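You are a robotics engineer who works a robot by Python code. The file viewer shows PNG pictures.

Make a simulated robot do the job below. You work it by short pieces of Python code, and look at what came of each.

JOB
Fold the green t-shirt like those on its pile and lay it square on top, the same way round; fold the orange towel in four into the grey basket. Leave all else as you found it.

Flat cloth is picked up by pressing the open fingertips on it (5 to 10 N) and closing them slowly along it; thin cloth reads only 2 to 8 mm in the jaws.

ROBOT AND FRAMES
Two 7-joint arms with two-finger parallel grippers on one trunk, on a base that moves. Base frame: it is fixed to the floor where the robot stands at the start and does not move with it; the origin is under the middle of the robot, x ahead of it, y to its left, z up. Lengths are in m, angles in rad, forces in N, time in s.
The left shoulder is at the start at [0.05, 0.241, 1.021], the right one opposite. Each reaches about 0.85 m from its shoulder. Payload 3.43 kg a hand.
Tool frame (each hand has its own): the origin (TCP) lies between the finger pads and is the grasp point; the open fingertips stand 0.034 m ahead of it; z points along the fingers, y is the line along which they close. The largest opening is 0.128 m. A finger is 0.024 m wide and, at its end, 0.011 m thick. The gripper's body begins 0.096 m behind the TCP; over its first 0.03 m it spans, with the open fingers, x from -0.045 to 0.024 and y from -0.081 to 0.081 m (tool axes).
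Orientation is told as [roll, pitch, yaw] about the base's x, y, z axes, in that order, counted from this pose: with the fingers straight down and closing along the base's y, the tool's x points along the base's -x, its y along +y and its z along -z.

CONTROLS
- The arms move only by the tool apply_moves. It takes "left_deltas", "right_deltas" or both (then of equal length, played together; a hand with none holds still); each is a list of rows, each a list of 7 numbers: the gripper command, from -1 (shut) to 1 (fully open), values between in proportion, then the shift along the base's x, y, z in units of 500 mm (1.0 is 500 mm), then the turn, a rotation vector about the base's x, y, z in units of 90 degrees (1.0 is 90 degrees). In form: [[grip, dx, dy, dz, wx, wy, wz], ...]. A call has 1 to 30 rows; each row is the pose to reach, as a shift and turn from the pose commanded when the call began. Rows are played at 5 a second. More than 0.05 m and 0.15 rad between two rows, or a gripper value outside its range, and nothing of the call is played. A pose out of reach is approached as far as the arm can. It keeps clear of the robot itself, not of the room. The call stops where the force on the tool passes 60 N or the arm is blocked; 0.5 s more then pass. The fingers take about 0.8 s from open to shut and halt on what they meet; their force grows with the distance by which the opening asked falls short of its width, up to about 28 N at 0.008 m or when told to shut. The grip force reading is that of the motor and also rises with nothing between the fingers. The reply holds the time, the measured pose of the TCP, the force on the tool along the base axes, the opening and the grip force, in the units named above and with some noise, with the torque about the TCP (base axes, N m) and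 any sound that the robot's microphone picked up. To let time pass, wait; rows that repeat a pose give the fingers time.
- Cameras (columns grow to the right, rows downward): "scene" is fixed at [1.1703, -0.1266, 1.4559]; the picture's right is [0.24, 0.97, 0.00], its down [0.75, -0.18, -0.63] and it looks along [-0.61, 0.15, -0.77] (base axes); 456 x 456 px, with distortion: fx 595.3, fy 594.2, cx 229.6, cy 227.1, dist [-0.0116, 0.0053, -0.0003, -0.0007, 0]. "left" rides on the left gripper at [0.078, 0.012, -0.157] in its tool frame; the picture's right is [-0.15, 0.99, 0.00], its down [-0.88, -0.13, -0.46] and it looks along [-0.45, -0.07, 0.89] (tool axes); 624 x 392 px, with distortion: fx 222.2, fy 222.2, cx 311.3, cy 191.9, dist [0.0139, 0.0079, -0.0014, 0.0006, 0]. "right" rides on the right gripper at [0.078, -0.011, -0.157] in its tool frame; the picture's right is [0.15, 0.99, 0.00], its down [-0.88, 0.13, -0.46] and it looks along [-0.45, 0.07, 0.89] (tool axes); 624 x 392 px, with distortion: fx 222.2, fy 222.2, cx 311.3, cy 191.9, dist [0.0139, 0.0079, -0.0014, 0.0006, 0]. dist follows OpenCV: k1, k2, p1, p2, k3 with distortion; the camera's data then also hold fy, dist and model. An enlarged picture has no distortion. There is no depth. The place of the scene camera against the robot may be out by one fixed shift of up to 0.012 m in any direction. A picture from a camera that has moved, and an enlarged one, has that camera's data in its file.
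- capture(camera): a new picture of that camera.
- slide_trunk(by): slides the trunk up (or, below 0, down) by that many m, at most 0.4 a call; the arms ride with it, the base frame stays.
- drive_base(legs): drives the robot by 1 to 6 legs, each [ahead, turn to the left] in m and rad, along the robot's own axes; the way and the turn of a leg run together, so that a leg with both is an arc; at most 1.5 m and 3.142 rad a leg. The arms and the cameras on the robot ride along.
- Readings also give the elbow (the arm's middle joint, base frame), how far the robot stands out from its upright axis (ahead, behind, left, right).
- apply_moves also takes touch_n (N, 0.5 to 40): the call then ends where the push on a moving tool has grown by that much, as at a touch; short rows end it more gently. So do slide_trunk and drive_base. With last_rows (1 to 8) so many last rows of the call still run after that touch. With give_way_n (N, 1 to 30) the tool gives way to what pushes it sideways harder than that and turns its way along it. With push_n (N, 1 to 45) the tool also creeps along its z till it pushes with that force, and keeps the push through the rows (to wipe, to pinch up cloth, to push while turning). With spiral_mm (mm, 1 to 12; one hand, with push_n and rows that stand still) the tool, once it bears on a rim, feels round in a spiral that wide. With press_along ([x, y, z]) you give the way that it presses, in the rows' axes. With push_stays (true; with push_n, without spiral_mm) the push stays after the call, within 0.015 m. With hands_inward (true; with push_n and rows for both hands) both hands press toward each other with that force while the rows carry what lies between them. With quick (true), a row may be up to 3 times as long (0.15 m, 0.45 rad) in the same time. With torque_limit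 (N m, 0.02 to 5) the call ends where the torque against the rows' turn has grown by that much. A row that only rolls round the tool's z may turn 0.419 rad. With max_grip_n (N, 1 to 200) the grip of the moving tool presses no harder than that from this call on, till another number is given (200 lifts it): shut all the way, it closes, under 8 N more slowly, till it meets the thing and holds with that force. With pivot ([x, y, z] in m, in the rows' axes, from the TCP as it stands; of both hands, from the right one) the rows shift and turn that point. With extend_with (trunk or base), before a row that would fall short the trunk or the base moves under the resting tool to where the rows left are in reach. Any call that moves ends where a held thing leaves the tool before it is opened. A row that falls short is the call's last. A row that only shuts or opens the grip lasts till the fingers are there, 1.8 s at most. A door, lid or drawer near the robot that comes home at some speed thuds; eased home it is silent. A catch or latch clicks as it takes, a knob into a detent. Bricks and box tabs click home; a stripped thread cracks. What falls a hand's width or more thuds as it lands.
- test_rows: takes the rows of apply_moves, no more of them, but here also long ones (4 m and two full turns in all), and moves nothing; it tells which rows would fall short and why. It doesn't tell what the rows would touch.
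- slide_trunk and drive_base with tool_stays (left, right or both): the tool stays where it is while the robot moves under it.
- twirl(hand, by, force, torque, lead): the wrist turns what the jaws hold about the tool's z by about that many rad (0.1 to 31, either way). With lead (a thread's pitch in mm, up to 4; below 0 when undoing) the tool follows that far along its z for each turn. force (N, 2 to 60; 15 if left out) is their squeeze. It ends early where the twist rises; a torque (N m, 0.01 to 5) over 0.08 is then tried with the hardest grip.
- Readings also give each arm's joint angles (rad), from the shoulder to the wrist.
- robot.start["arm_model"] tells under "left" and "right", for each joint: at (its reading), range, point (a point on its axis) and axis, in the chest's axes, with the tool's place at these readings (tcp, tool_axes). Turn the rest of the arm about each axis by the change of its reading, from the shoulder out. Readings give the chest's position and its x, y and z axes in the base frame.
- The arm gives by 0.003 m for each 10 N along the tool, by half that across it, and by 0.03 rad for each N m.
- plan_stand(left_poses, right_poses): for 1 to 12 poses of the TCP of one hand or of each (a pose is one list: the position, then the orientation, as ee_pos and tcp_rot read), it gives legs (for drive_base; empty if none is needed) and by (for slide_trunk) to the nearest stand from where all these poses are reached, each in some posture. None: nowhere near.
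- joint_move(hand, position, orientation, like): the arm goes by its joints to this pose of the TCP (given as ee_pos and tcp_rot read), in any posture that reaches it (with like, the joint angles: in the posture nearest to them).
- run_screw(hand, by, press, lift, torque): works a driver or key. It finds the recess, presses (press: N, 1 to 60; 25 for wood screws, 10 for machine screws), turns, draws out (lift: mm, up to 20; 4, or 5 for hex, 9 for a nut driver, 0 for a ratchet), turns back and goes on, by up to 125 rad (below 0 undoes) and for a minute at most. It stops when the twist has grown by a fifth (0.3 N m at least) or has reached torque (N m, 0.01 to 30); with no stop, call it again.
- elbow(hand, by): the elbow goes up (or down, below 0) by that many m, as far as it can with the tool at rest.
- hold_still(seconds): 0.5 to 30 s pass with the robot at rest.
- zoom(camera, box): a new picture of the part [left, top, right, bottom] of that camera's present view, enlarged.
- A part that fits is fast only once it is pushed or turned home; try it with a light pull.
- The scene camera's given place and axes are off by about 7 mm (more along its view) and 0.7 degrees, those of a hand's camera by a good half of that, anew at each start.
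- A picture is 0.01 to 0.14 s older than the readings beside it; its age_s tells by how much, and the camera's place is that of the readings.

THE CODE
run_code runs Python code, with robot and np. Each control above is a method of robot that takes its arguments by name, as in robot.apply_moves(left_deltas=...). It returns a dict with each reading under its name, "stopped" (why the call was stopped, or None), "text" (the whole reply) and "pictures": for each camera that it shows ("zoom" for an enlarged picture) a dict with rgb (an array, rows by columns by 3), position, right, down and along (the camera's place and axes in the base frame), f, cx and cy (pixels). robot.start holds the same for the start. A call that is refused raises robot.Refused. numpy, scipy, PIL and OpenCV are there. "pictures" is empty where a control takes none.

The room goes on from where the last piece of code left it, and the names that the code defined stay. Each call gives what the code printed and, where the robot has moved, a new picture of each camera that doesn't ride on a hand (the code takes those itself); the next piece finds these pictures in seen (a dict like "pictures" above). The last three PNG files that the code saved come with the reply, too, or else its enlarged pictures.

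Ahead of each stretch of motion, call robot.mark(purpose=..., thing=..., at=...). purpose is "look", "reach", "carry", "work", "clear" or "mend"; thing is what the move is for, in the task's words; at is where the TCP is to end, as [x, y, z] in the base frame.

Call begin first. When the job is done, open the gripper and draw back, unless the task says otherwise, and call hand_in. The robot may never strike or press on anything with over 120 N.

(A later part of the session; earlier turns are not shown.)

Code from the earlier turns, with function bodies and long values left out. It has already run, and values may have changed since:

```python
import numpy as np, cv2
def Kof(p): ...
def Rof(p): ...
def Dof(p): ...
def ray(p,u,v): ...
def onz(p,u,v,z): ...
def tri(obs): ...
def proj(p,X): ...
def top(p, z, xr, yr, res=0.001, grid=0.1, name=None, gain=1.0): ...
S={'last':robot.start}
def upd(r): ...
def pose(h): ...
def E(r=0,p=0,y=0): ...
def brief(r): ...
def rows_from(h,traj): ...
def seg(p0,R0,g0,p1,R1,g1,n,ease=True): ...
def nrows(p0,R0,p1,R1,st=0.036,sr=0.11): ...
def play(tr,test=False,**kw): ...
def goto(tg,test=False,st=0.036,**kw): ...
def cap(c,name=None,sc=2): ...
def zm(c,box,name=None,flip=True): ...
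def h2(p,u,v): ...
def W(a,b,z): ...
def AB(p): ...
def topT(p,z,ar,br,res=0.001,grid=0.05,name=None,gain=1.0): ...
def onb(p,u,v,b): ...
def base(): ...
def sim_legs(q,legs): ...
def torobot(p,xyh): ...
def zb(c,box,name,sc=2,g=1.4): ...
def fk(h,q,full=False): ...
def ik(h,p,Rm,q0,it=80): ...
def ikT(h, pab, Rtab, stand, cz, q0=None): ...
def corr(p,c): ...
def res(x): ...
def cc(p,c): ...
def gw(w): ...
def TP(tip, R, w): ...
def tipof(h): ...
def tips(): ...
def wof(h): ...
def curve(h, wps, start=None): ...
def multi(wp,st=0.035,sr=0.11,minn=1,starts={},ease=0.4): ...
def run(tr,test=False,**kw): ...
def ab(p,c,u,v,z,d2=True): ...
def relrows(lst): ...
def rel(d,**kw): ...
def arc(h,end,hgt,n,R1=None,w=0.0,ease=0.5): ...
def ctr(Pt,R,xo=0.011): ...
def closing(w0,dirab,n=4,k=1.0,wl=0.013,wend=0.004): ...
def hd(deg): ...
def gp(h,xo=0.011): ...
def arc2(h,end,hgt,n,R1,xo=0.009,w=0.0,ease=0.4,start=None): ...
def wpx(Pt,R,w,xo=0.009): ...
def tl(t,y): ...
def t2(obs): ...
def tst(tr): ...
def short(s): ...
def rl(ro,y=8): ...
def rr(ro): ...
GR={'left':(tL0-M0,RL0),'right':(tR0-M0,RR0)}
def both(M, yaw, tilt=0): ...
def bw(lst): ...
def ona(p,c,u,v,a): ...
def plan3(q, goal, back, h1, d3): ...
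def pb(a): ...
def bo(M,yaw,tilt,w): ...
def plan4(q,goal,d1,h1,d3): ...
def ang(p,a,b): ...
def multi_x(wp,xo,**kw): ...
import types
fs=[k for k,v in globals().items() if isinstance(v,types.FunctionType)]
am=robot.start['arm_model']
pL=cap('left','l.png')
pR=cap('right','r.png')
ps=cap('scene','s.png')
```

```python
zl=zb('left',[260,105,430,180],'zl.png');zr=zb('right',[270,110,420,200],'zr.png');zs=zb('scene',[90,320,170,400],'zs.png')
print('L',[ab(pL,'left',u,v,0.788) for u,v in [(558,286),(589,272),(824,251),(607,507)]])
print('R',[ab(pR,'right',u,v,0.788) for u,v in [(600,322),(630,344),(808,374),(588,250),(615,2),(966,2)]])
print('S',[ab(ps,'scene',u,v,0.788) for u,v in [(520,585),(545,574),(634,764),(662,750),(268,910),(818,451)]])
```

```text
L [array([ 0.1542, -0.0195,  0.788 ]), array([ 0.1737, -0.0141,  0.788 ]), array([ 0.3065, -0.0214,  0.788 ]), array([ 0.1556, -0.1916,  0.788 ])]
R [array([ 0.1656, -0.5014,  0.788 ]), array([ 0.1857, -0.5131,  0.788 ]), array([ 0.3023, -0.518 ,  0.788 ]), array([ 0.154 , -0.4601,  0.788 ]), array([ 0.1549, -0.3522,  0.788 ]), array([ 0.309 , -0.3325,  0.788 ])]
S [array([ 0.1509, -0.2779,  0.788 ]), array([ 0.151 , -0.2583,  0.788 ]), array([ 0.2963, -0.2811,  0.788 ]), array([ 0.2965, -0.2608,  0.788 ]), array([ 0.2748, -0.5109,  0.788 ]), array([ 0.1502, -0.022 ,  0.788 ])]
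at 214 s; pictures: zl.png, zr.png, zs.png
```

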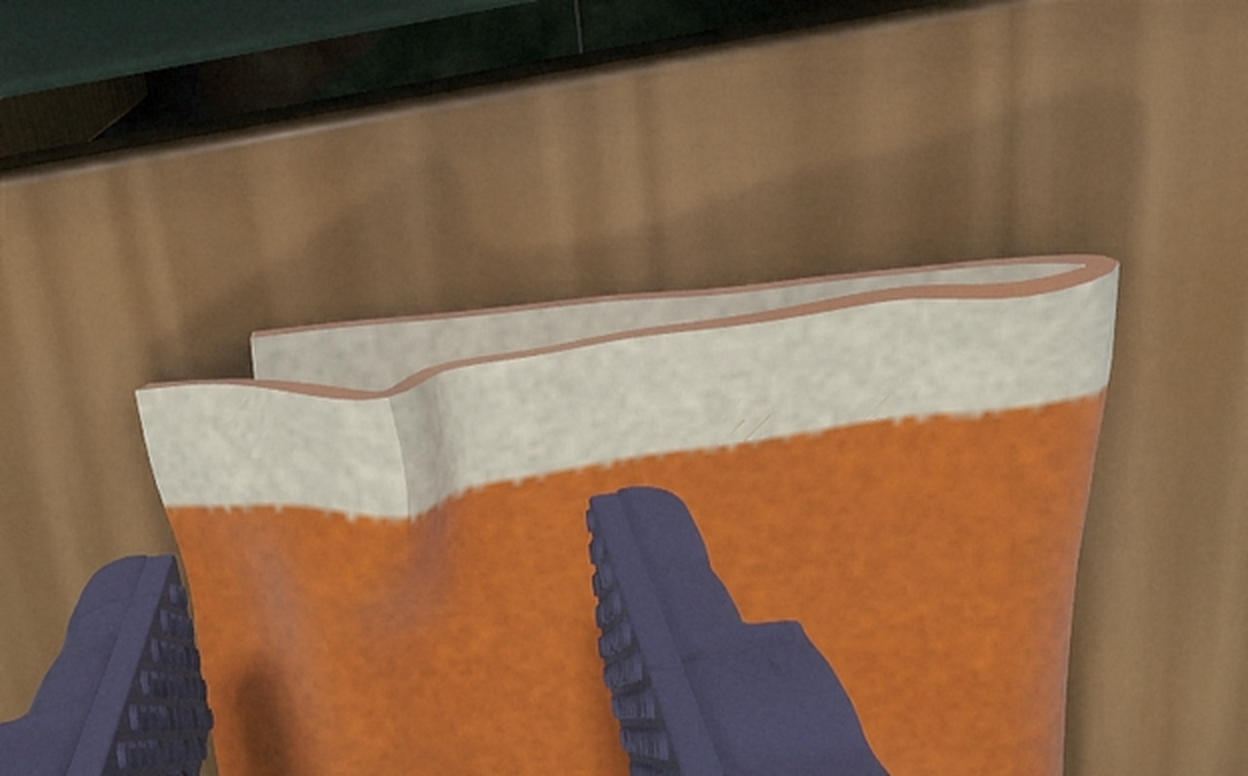

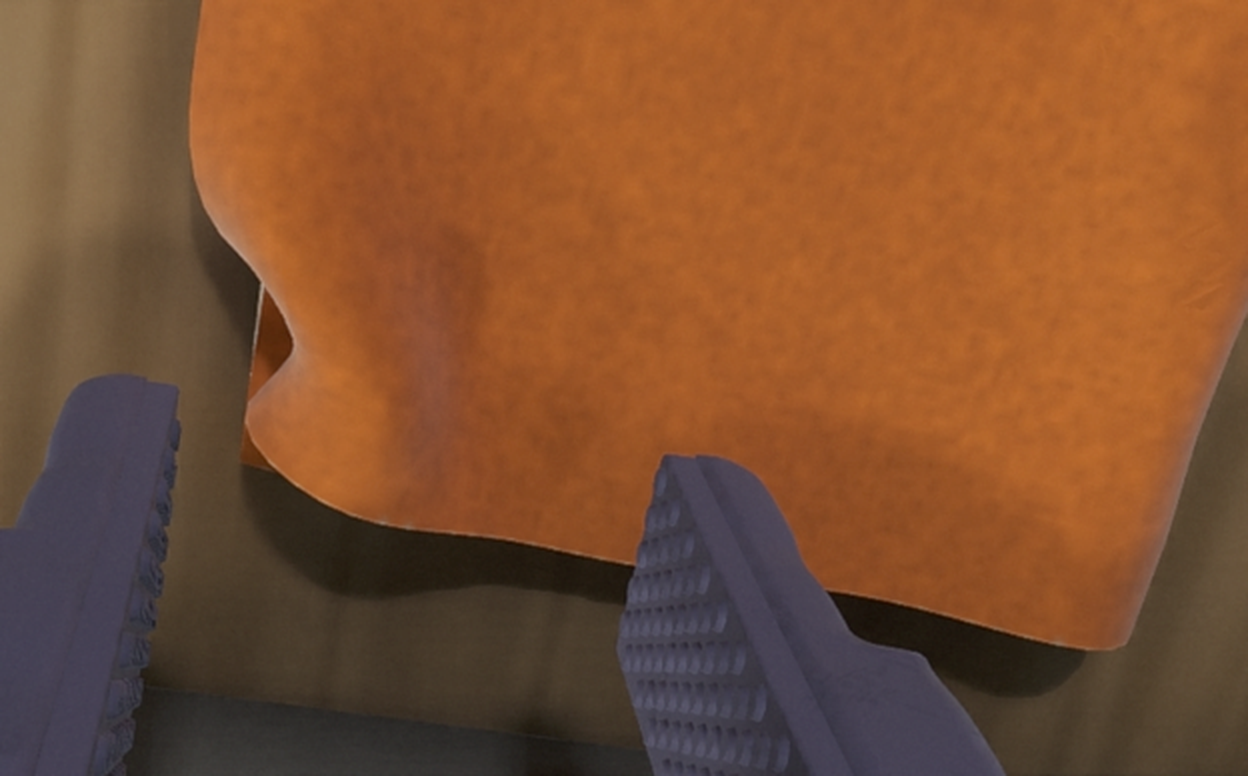

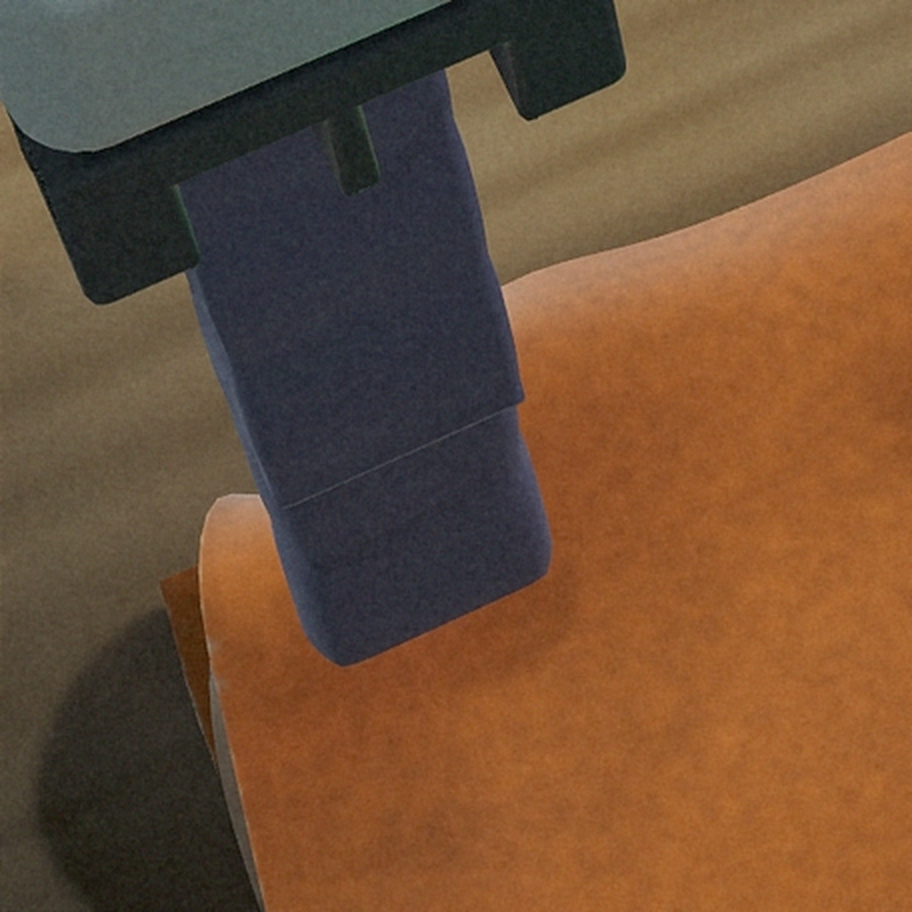

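```python
RLp=E(0,-11,-180);RRp=E(0,-11,0)
print(RLp.apply([0,0,1]),RRp.apply([0,0,1]))
wp={'left':[((0.235,-0.13,0.875),E(0,-5,-128),0.05),((0.280,-0.235,0.86),E(0,-11,-170),0.05),((0.287,-0.269,0.822),RLp,0.05)],
    'right':[((0.172,-0.40,0.875),E(0,-5,-50),0.05),((0.176,-0.298,0.86),E(0,-11,-9),0.05),((0.181,-0.267,0.822),RRp,0.05)]}
tr=multi(wp);print(len(tr['left']),short(tst(tr)))
# IK check along the way and for the basket
qs={h:np.array(S['last'][h+'_joint angles']) for h in ['left','right']}
st0=base();cz=S['last']['chest position'][2]
def tcpT(tip,R): return np.array(tip)+R.apply([0,0,0.034])
for h in qs:
    q=qs[h]
    for tip,R,w in wp[h]:
        q,e,el=ikT(h,tcpT(tip,R),R,st0,cz,q); print(h,np.round(q,2),round(e,4),np.round(el,2))
    qs[h]=q
GR={'left':(np.array([0.053,0,0]),RLp),'right':(np.array([-0.053,0,0]),RRp)}
st1=sim_legs(st0,[[-0.04,-0.42]]);print(st0,st1)
def chk(lst,stand,qs,cz=cz):
    qs=dict(qs)
    for M,yaw,tilt in lst:
        o=both(M,yaw,tilt);s=''
        for h in ['left','right']:
            tip,R,w=o[h];q,e,el=ikT(h,tcpT(tip,R),R,stand,cz,qs[h]);qs[h]=q
            s+=f' | {h[0]} {np.round(q,2)} e={e:.4f} el={np.round(el,2)}'
        print(M,yaw,tilt,s)
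    return qs
q2=chk([((0.234,-0.268,0.9),0,0),((0.234,-0.268,1.05),0,0),((0.234,-0.28,1.12),30,-10),((0.234,-0.32,1.125),75,-20),((0.25,-0.36,1.125),105,-25)],st0,qs)
q3=chk([((0.27,-0.62,1.125),90,-30),((0.37,-0.645,1.09),90,-40),((0.35,-0.645,1.03),90,-40),((0.26,-0.645,0.92),90,-35),((0.157,-0.645,0.81),90,-28)],st1,q2)
```

```text
[1.90808995e-01 2.33673625e-17 9.81627183e-01] [-0.190809    0.          0.98162718]
15 every row is in reach
left [ 1.68  0.84 -1.82  1.85  1.68 -1.36 -1.2 ] 0.0 [0.09 0.14 1.2 ]
left [ 1.58  0.38 -1.76  1.34  1.8  -1.47 -1.99] 0.0 [0.15 0.01 1.18]
left [ 1.51  0.23 -1.78  1.17  1.77 -1.45 -2.18] 0.0001 [ 0.16 -0.03  1.15]
right [ 1.79  0.38 -1.91  1.97  1.6  -1.32  2.38] 0.0 [ 0.11 -0.66  1.24]
right [ 1.75  0.08 -1.9   1.85  1.47 -1.27  1.9 ] 0.0 [ 0.14 -0.57  1.23]
right [ 1.67 -0.01 -1.95  1.74  1.4  -1.21  1.76] 0.0 [ 0.14 -0.55  1.2 ]
[-0.20762154 -0.3091633  -0.05007274] [-0.24599291 -0.2989527  -0.47007274]
(0.234, -0.268, 0.9) 0 0  | l [ 1.64  0.26 -1.72  1.22  1.84 -1.57 -2.15] e=0.0001 el=[ 0.16 -0.03  1.19] | r [ 1.81  0.03 -1.82  1.79  1.56 -1.31  1.71] e=0.0001 el=[ 0.13 -0.56  1.24]
(0.234, -0.268, 1.05) 0 0  | l [ 1.87  0.22 -1.61  1.1   1.98 -1.83 -2.16] e=0.0000 el=[ 0.15 -0.04  1.27] | r [ 2.03  0.07 -1.58  1.69  1.84 -1.54  1.57] e=0.0000 el=[ 0.11 -0.57  1.32]
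(0.234, -0.28, 1.12) 30 -10  | l [ 2.05  0.39 -1.58  1.35  2.01 -1.74 -1.56] e=0.0000 el=[0.12 0.01 1.31] | r [ 2.09  0.28 -1.46  1.87  1.78 -1.56  1.05] e=0.0000 el=[ 0.09 -0.63  1.33]
(0.234, -0.32, 1.125) 75 -20  | l [ 2.2   0.56 -1.64  1.83  1.91 -1.44 -0.53] e=0.0001 el=[0.08 0.07 1.34] | r [ 2.    0.55 -1.39  1.98  1.71 -1.54  0.1 ] e=0.0000 el=[ 0.07 -0.71  1.29]
(0.25, -0.36, 1.125) 105 -25  | l [ 2.29  0.46 -1.71  1.99  1.75 -1.29  0.24] e=0.0000 el=[0.08 0.04 1.36] | r [ 1.96  0.62 -1.37  1.85  1.7  -1.57 -0.64] e=0.0000 el=[ 0.06 -0.73  1.28]
(0.27, -0.62, 1.125) 90 -30  | l [ 2.19  0.09 -1.84  1.35  1.68 -1.38  0.07] e=0.0000 el=[ 0.14 -0.21  1.35] | r [ 1.79  0.54 -1.35  1.26  1.7  -1.4  -1.33] e=0.0001 el=[-0.13 -0.78  1.24]
(0.37, -0.645, 1.09) 90 -40  | l [ 2.06  0.01 -1.97  1.14  1.48 -1.22 -0.02] e=0.0000 el=[ 0.15 -0.24  1.32] | r [ 1.67  0.36 -1.33  0.91  1.63 -1.14 -1.57] e=0.0000 el=[-0.09 -0.75  1.21]
(0.35, -0.645, 1.03) 90 -40  | l [ 2.01  0.01 -2.03  1.27  1.39 -1.17  0.16] e=0.0001 el=[ 0.16 -0.25  1.3 ] | r [ 1.57  0.48 -1.37  1.13  1.58 -1.04 -1.5 ] e=0.0002 el=[-0.12 -0.78  1.18]
(0.26, -0.645, 0.92) 90 -35  | l [ 1.9  -0.06 -2.1   1.47  1.29 -1.14  0.5 ] e=0.0000 el=[ 0.15 -0.27  1.27] | r [ 1.41  0.74 -1.45  1.51  1.47 -0.93 -1.34] e=0.0001 el=[-0.18 -0.82  1.14]
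(0.157, -0.645, 0.81) 90 -28  | l [ 1.72 -0.21 -2.16  1.52  1.2  -1.12  0.76] e=0.0000 el=[ 0.14 -0.31  1.21] | r [ 1.24  0.93 -1.56  1.73  1.36 -0.84 -1.27] e=0.0000 el=[-0.25 -0.83  1.11]
at 214 s; pictures: scene
```

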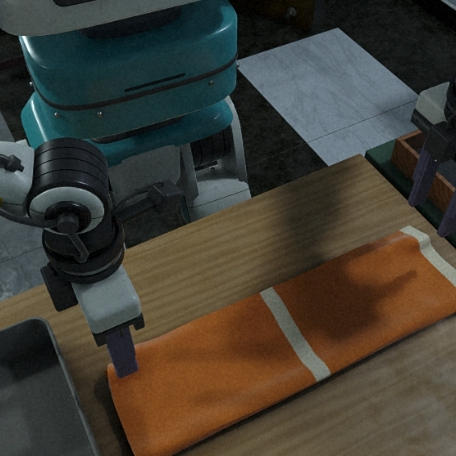

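```python
robot.mark(purpose='reach',thing='orange towel',at=[float(x) for x in W(*tcpT((0.287,-0.269,0.822),RLp))])
r=run(tr)
pL=cap('left','l.png');pR=cap('right','r.png');ps=cap('scene','s.png')
```

```text
t 217.9 stopped None
  left [0.8814 0.0687 0.8551] [   0.   -11.3 -165.3] F [0.6, 0.9, 1.3] w 0.0497 ff 0.2
  right [0.7657 0.0405 0.8549] [ -0.3 -11.1  14.7] F [-1.0, -0.2, 1.6] w 0.0501 ff 0.1
   ["left joints allow a turn about the tool's z of: [0.698, -5.411]", "right joints allow a turn about the tool's z of: [1.222, -4.712]", 'robot x, y, heading: [0.4064, -0.0963, 0.203]']
  tip left [ 0.2869 -0.2684  0.8218] [   0.   -11.3 -179.8]
  tip right [ 0.181  -0.2668  0.8215] [ -0.3 -11.1   0.2]
at 218 s; pictures: scene, l.png, r.png, s.png
```

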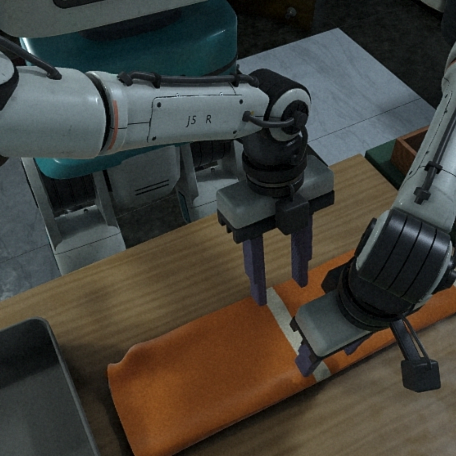

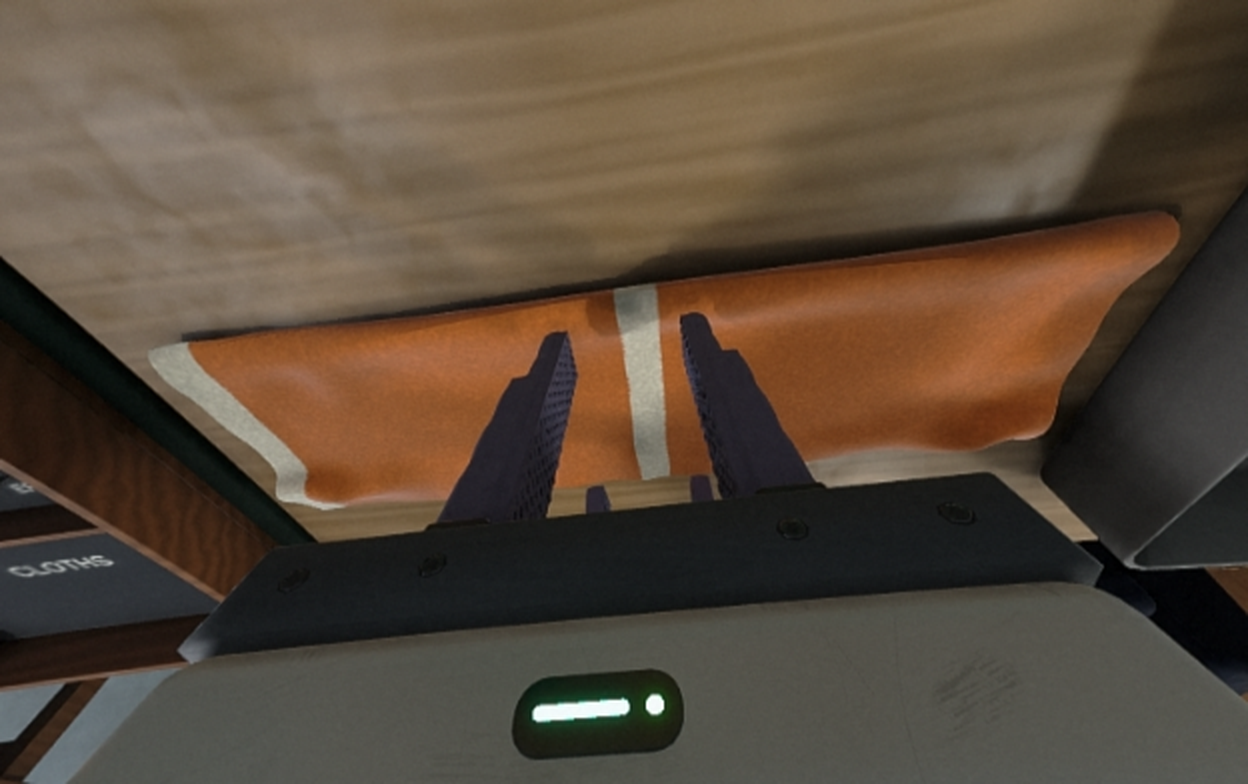

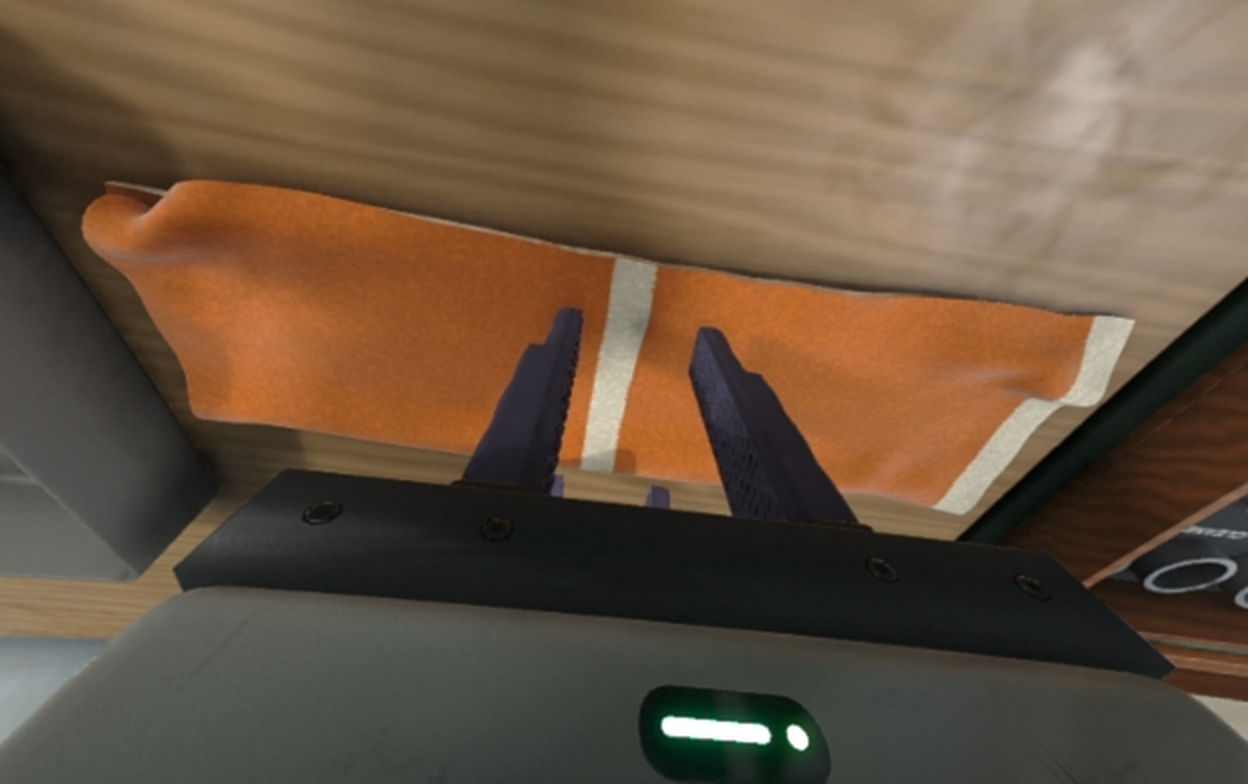

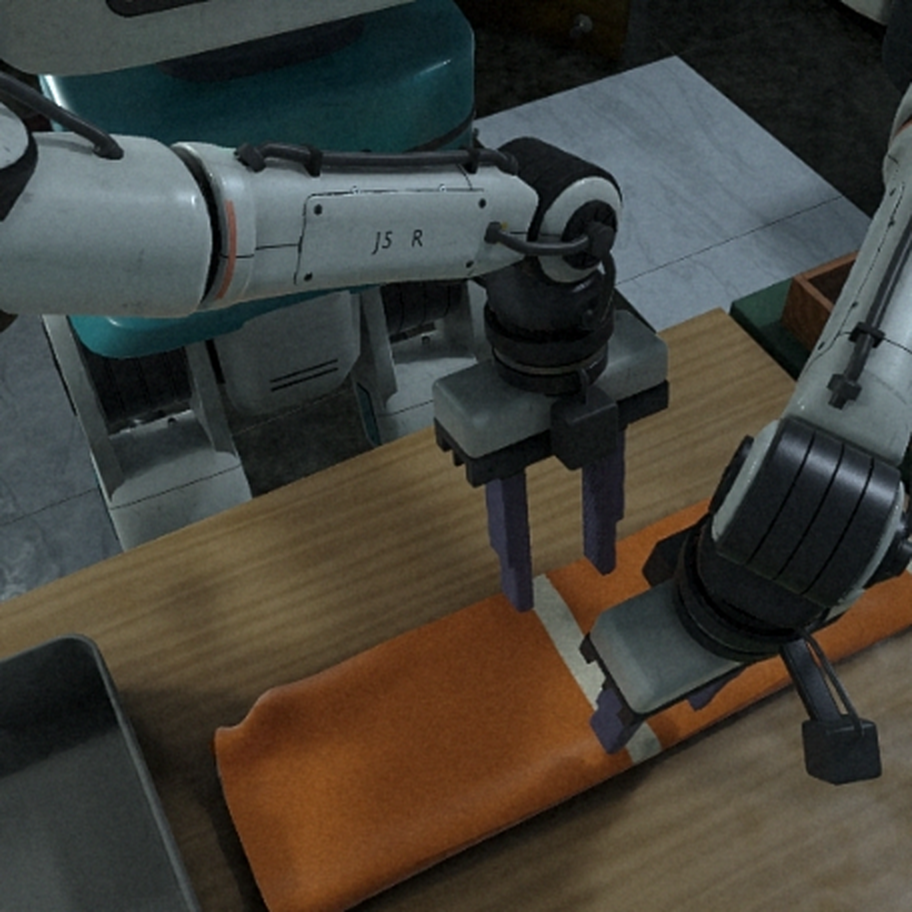

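```python
print('stripe near',t2([(pL,'left',657,477),(pR,'right',636,260),(ps,'scene',533,579)]))
print('stripe R cam',[ab(pR,'right',u,v,0.788) for u,v in [(615,257),(658,265),(105,182),(1134,319)]])
print('stripe L cam',[ab(pL,'left',u,v,0.793) for u,v in [(613,289),(657,284),(148,352),(1178,225)]])
print('far fold',t2([(pL,'left',148,352),(pR,'right',962,514)]),t2([(pL,'left',1176,222),(pR,'right',194,416)]))
zl=zb('left',[255,125,375,200],'zl.png');zr=zb('right',[260,110,380,185],'zr.png');zc=zb('right',[30,70,130,140],'zc.png')
```

```text
stripe near (array([ 0.1535, -0.2713,  0.7922]), array([0.0036, 0.0018, 0.0019]))
stripe R cam [array([ 0.1549, -0.2795,  0.788 ]), array([ 0.1556, -0.2583,  0.788 ]), array([ 0.1591, -0.5042,  0.788 ]), array([ 0.1479, -0.021 ,  0.788 ])]
stripe L cam [array([ 0.3021, -0.2665,  0.793 ]), array([ 0.3015, -0.2883,  0.793 ]), array([ 0.3012, -0.0195,  0.793 ]), array([ 0.2928, -0.522 ,  0.793 ])]
far fold (array([ 0.3001, -0.0151,  0.7932]), array([0.0028, 0.0028])) (array([ 0.2949, -0.5201,  0.7952]), array([0.0016, 0.0016]))
at 218 s; pictures: zl.png, zr.png, zc.png
```

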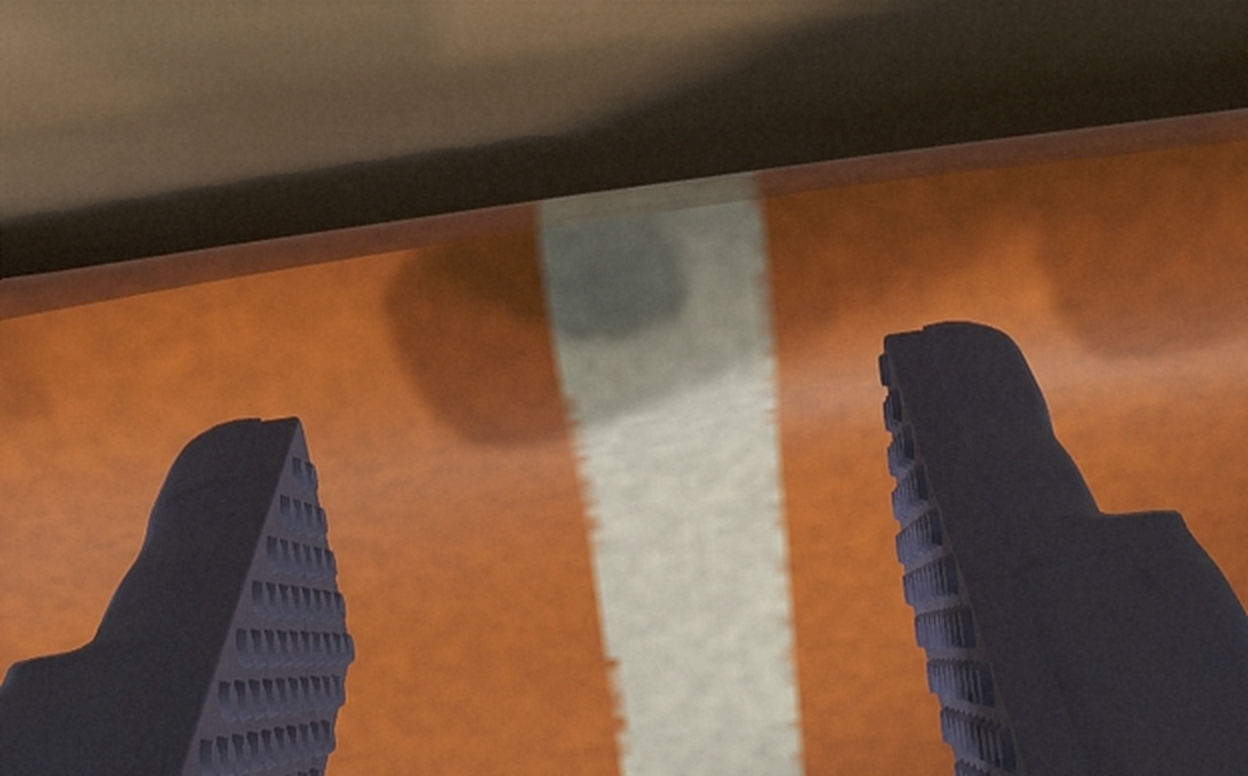

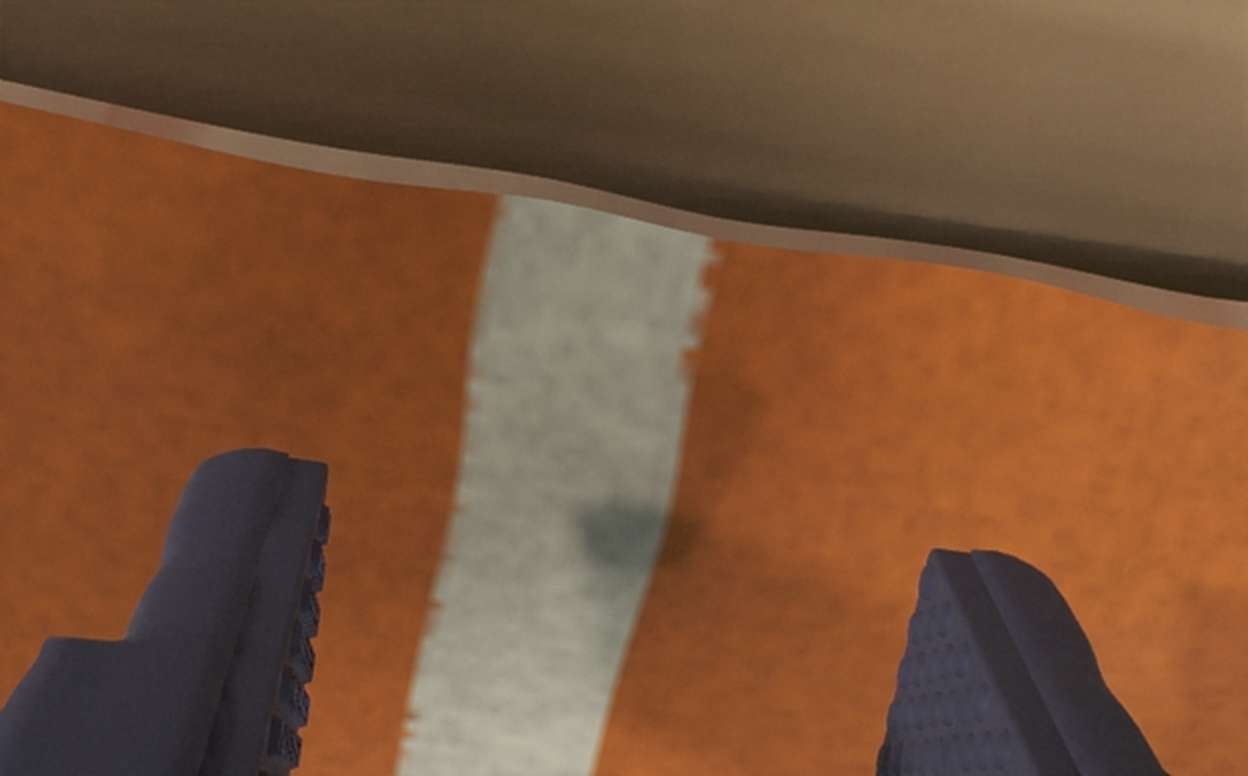

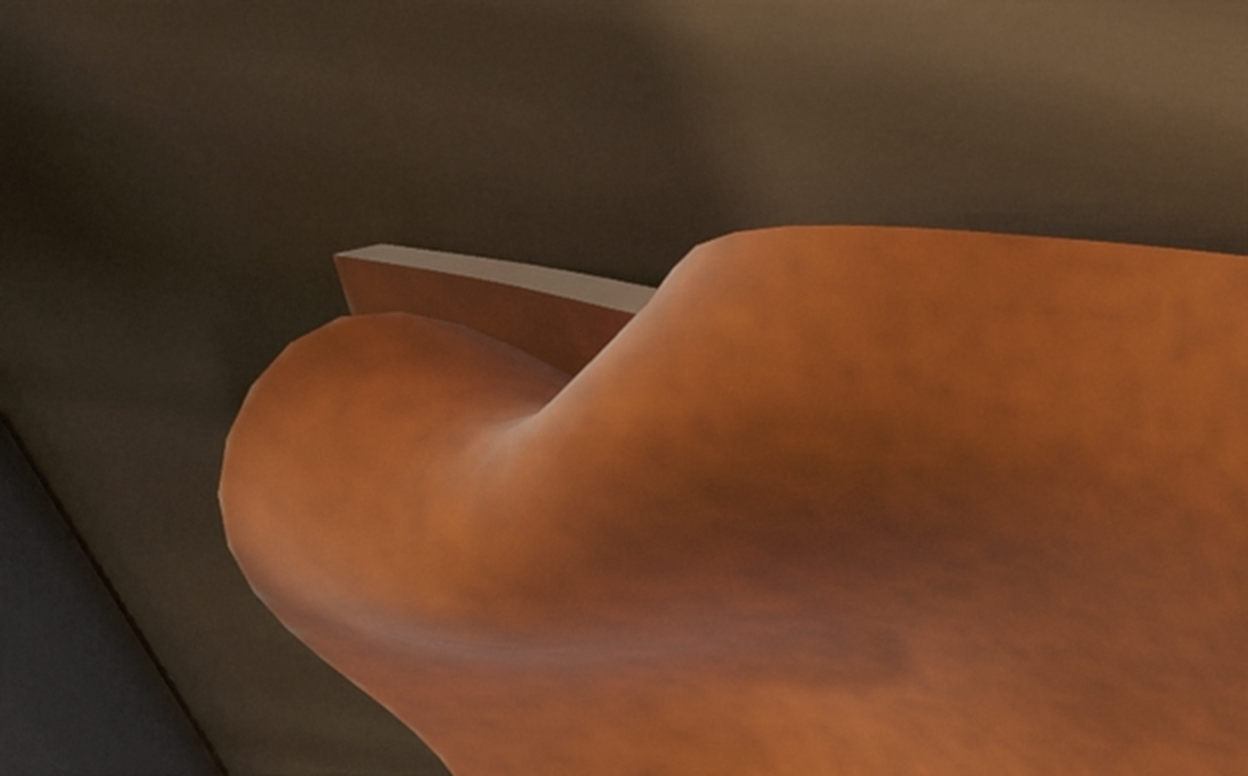

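```python
r=rel({'left':[(0.05,-0.002,0,-0.014),(0.05,-0.004,0,-0.026),(0.05,-0.004,0,-0.031),(0.05,-0.004,0,-0.031),(0.05,-0.004,0,-0.031),(0.05,-0.004,0,-0.031)],
       'right':[(0.05,-0.001,0.001,-0.014),(0.05,-0.002,0.001,-0.026),(0.05,-0.002,0.001,-0.031),(0.05,-0.002,0.001,-0.031),(0.05,-0.002,0.001,-0.031),(0.05,-0.002,0.001,-0.031)]},push_n=8,press_along=[0,0,-1])
zl=zb('left',[255,125,375,200],'zl.png');zr=zb('right',[260,125,380,200],'zr.png')
```

```text
t 219.4 stopped None
  left [0.878  0.0672 0.8222] [   0.   -11.3 -165.2] F [1.3, 0.8, 2.6] w 0.0497 ff 0.2
  right [0.7639 0.0405 0.8217] [ -0.2 -11.1  14.6] F [-1.1, -0.6, 7.5] w 0.0501 ff 0.0
   ["left joints allow a turn about the tool's z of: [0.698, -5.236]", "right joints allow a turn about the tool's z of: [2.094, -4.712]", 'robot x, y, heading: [0.4064, -0.0964, 0.203]']
  tip left [ 0.2832 -0.269   0.7889] [   0.   -11.3 -179.7]
  tip right [ 0.1793 -0.2663  0.7883] [ -0.2 -11.1   0.1]
at 219 s; pictures: scene, zl.png, zr.png
```

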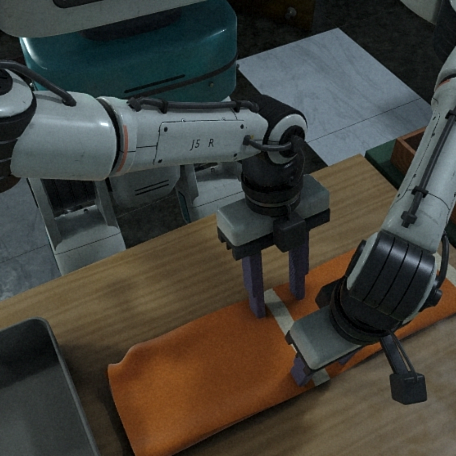

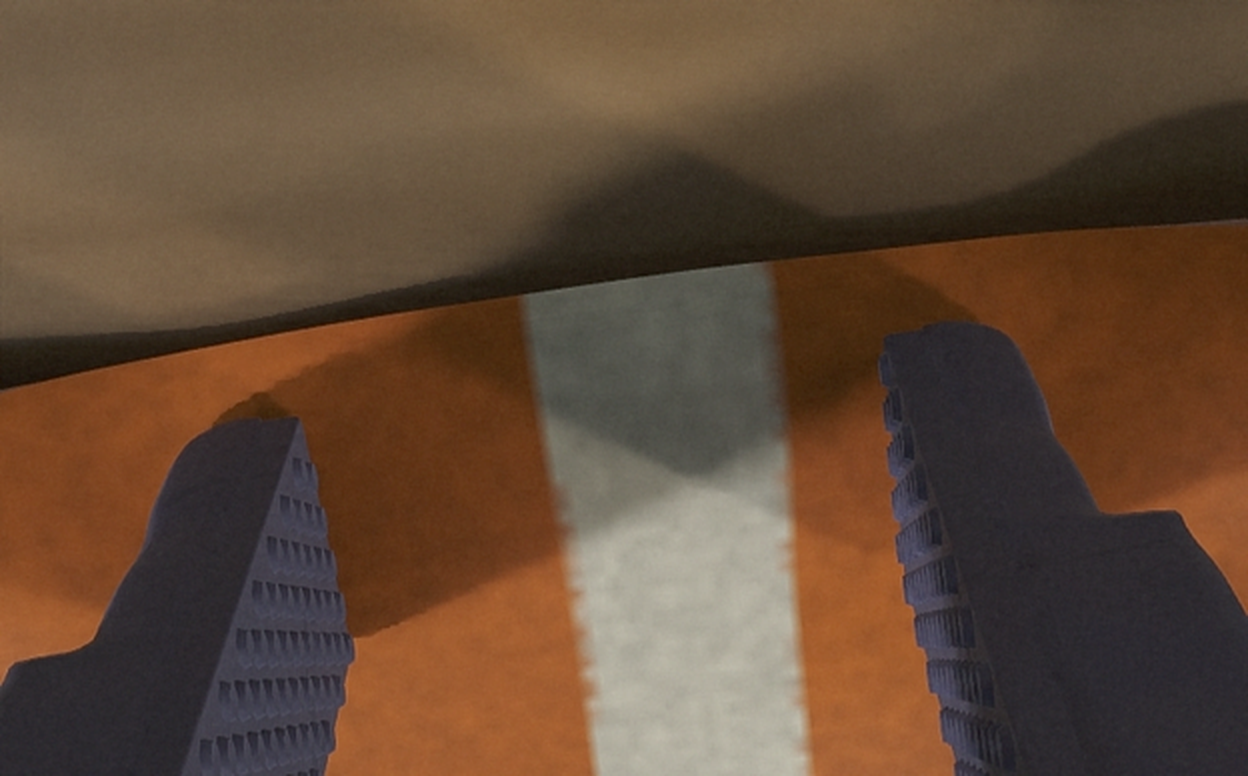

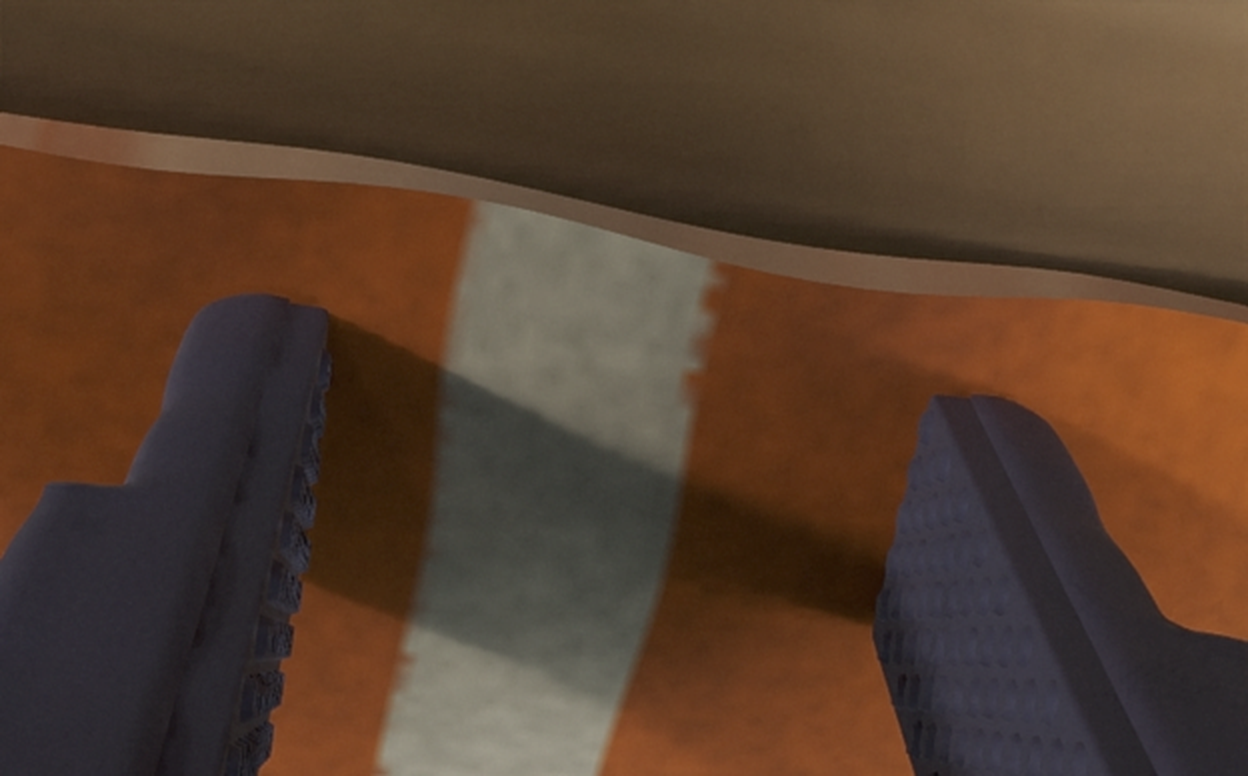

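```python
cl=closing(0.05,(0,1),n=7,k=0)
r=rel({'left':[(0.05,0,0,-0.002)]*3+[(w,a,b,-0.002) for w,a,b,z in cl],'right':[(0.05,0,0,0)]*3+cl},push_n=8,press_along=[0,0,-1])
zl=zb('left',[255,125,375,200],'zl.png');zr=zb('right',[260,125,380,200],'zr.png');ps=cap('scene','s.png')
```

```text
t 224.5 stopped None
  left [0.8776 0.0666 0.8217] [   0.3  -11.  -165.4] F [0.5, 1.4, 8.1] w 0.012 ff 20.7
  right [0.7634 0.0408 0.8219] [  0.2 -11.3  14.7] F [-0.9, 1.2, 7.1] w 0.0104 ff 18.6
   ["left joints allow a turn about the tool's z of: [0.698, -5.236]", "right joints allow a turn about the tool's z of: [2.094, -4.712]", 'robot x, y, heading: [0.4064, -0.0963, 0.203]']
  tip left [ 0.2829 -0.2696  0.7883] [   0.3  -11.  -179.9]
  tip right [ 0.179  -0.2657  0.7886] [  0.2 -11.3   0.2]
at 225 s; pictures: scene, zl.png, zr.png, s.png
```

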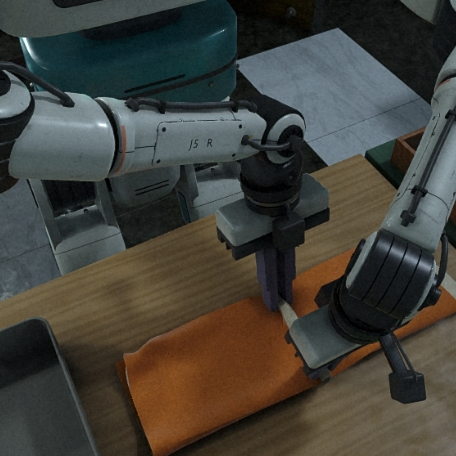

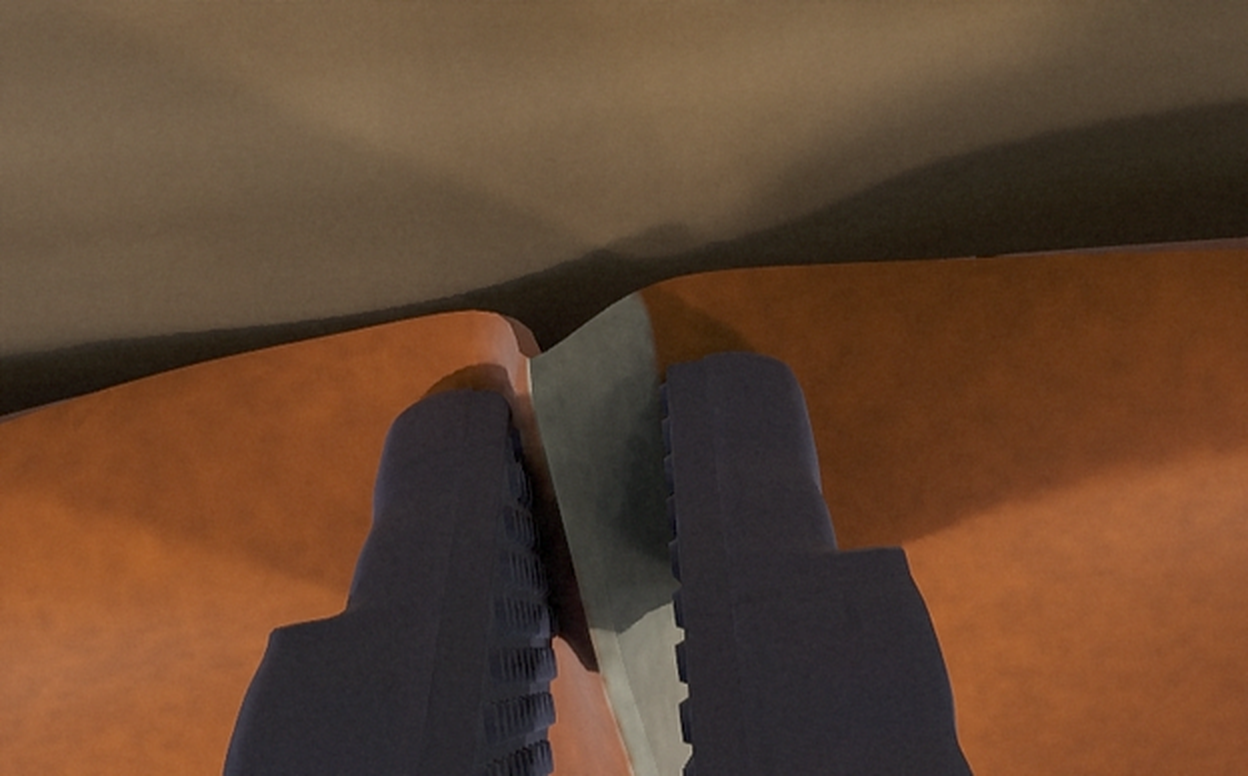

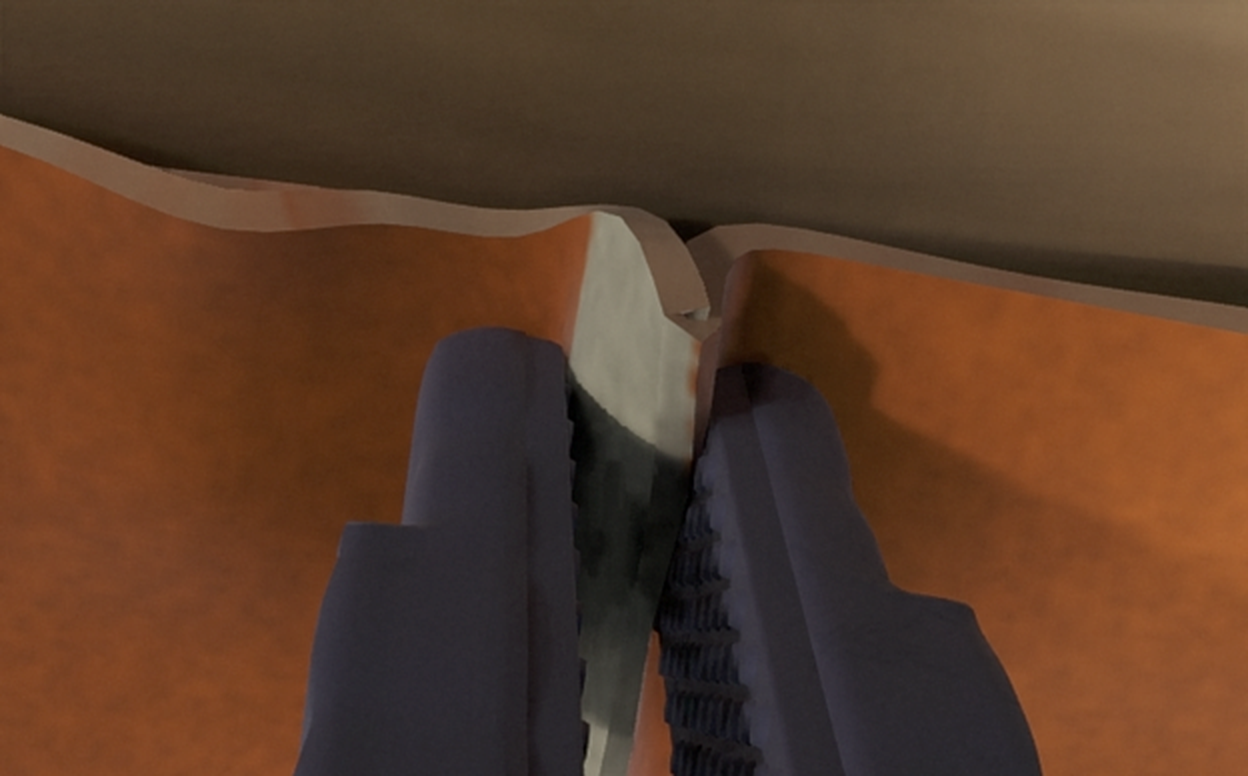

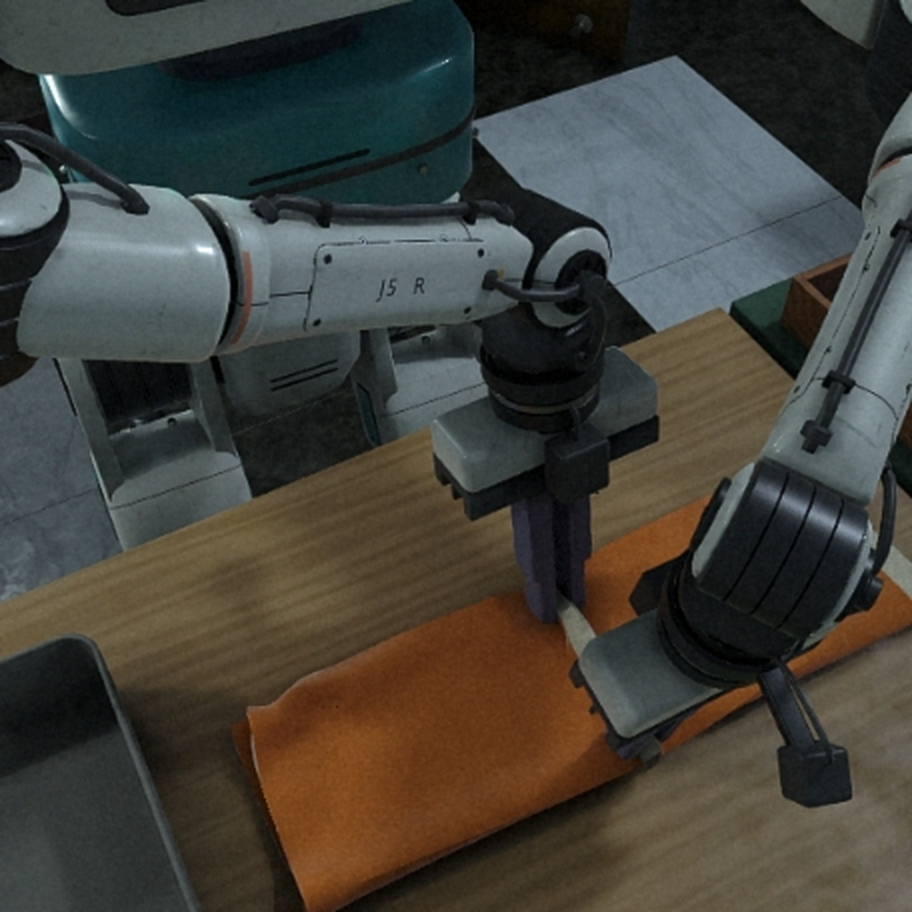

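```python
tl_,Rl_=tipof('left');tr_,Rr_=tipof('right');M0=(tl_+tr_)/2
GR={'left':(tl_-M0,Rl_),'right':(tr_-M0,Rr_)};print(M0,GR['left'][0])
tr=multi(bw([((M0[0],M0[1],0.89),0,0)]),st=0.022);print(len(tr['left']),short(tst(tr)))
robot.mark(purpose='work',thing='orange towel',at=[float(x) for x in tr['right'][-1][0]])
r=run(tr)
pL=cap('left','l.png');pR=cap('right','r.png');ps=cap('scene','s.png')
```

```text
[ 0.23092865 -0.26763237  0.78844154] [ 0.05194026 -0.00197859 -0.00011635]
5 every row is in reach
t 226.0 stopped None
  left [0.8771 0.067  0.9197] [ 1.000e-01 -1.110e+01 -1.653e+02] F [0.1, -0.4, -0.1] w 0.0092 ff 18.3
  right [0.7639 0.0399 0.9206] [  0.1 -11.2  14.6] F [0.6, 2.7, -1.1] w 0.0092 ff 21.4
   ["left joints allow a turn about the tool's z of: [0.873, -5.411]", "right joints allow a turn about the tool's z of: [1.222, -4.712]", 'robot x, y, heading: [0.4064, -0.0963, 0.203]']
  tip left [ 0.2824 -0.269   0.8863] [ 1.000e-01 -1.110e+01 -1.798e+02]
  tip right [ 0.1792 -0.2667  0.8872] [  0.1 -11.2   0.1]
at 226 s; pictures: scene, l.png, r.png, s.png
```

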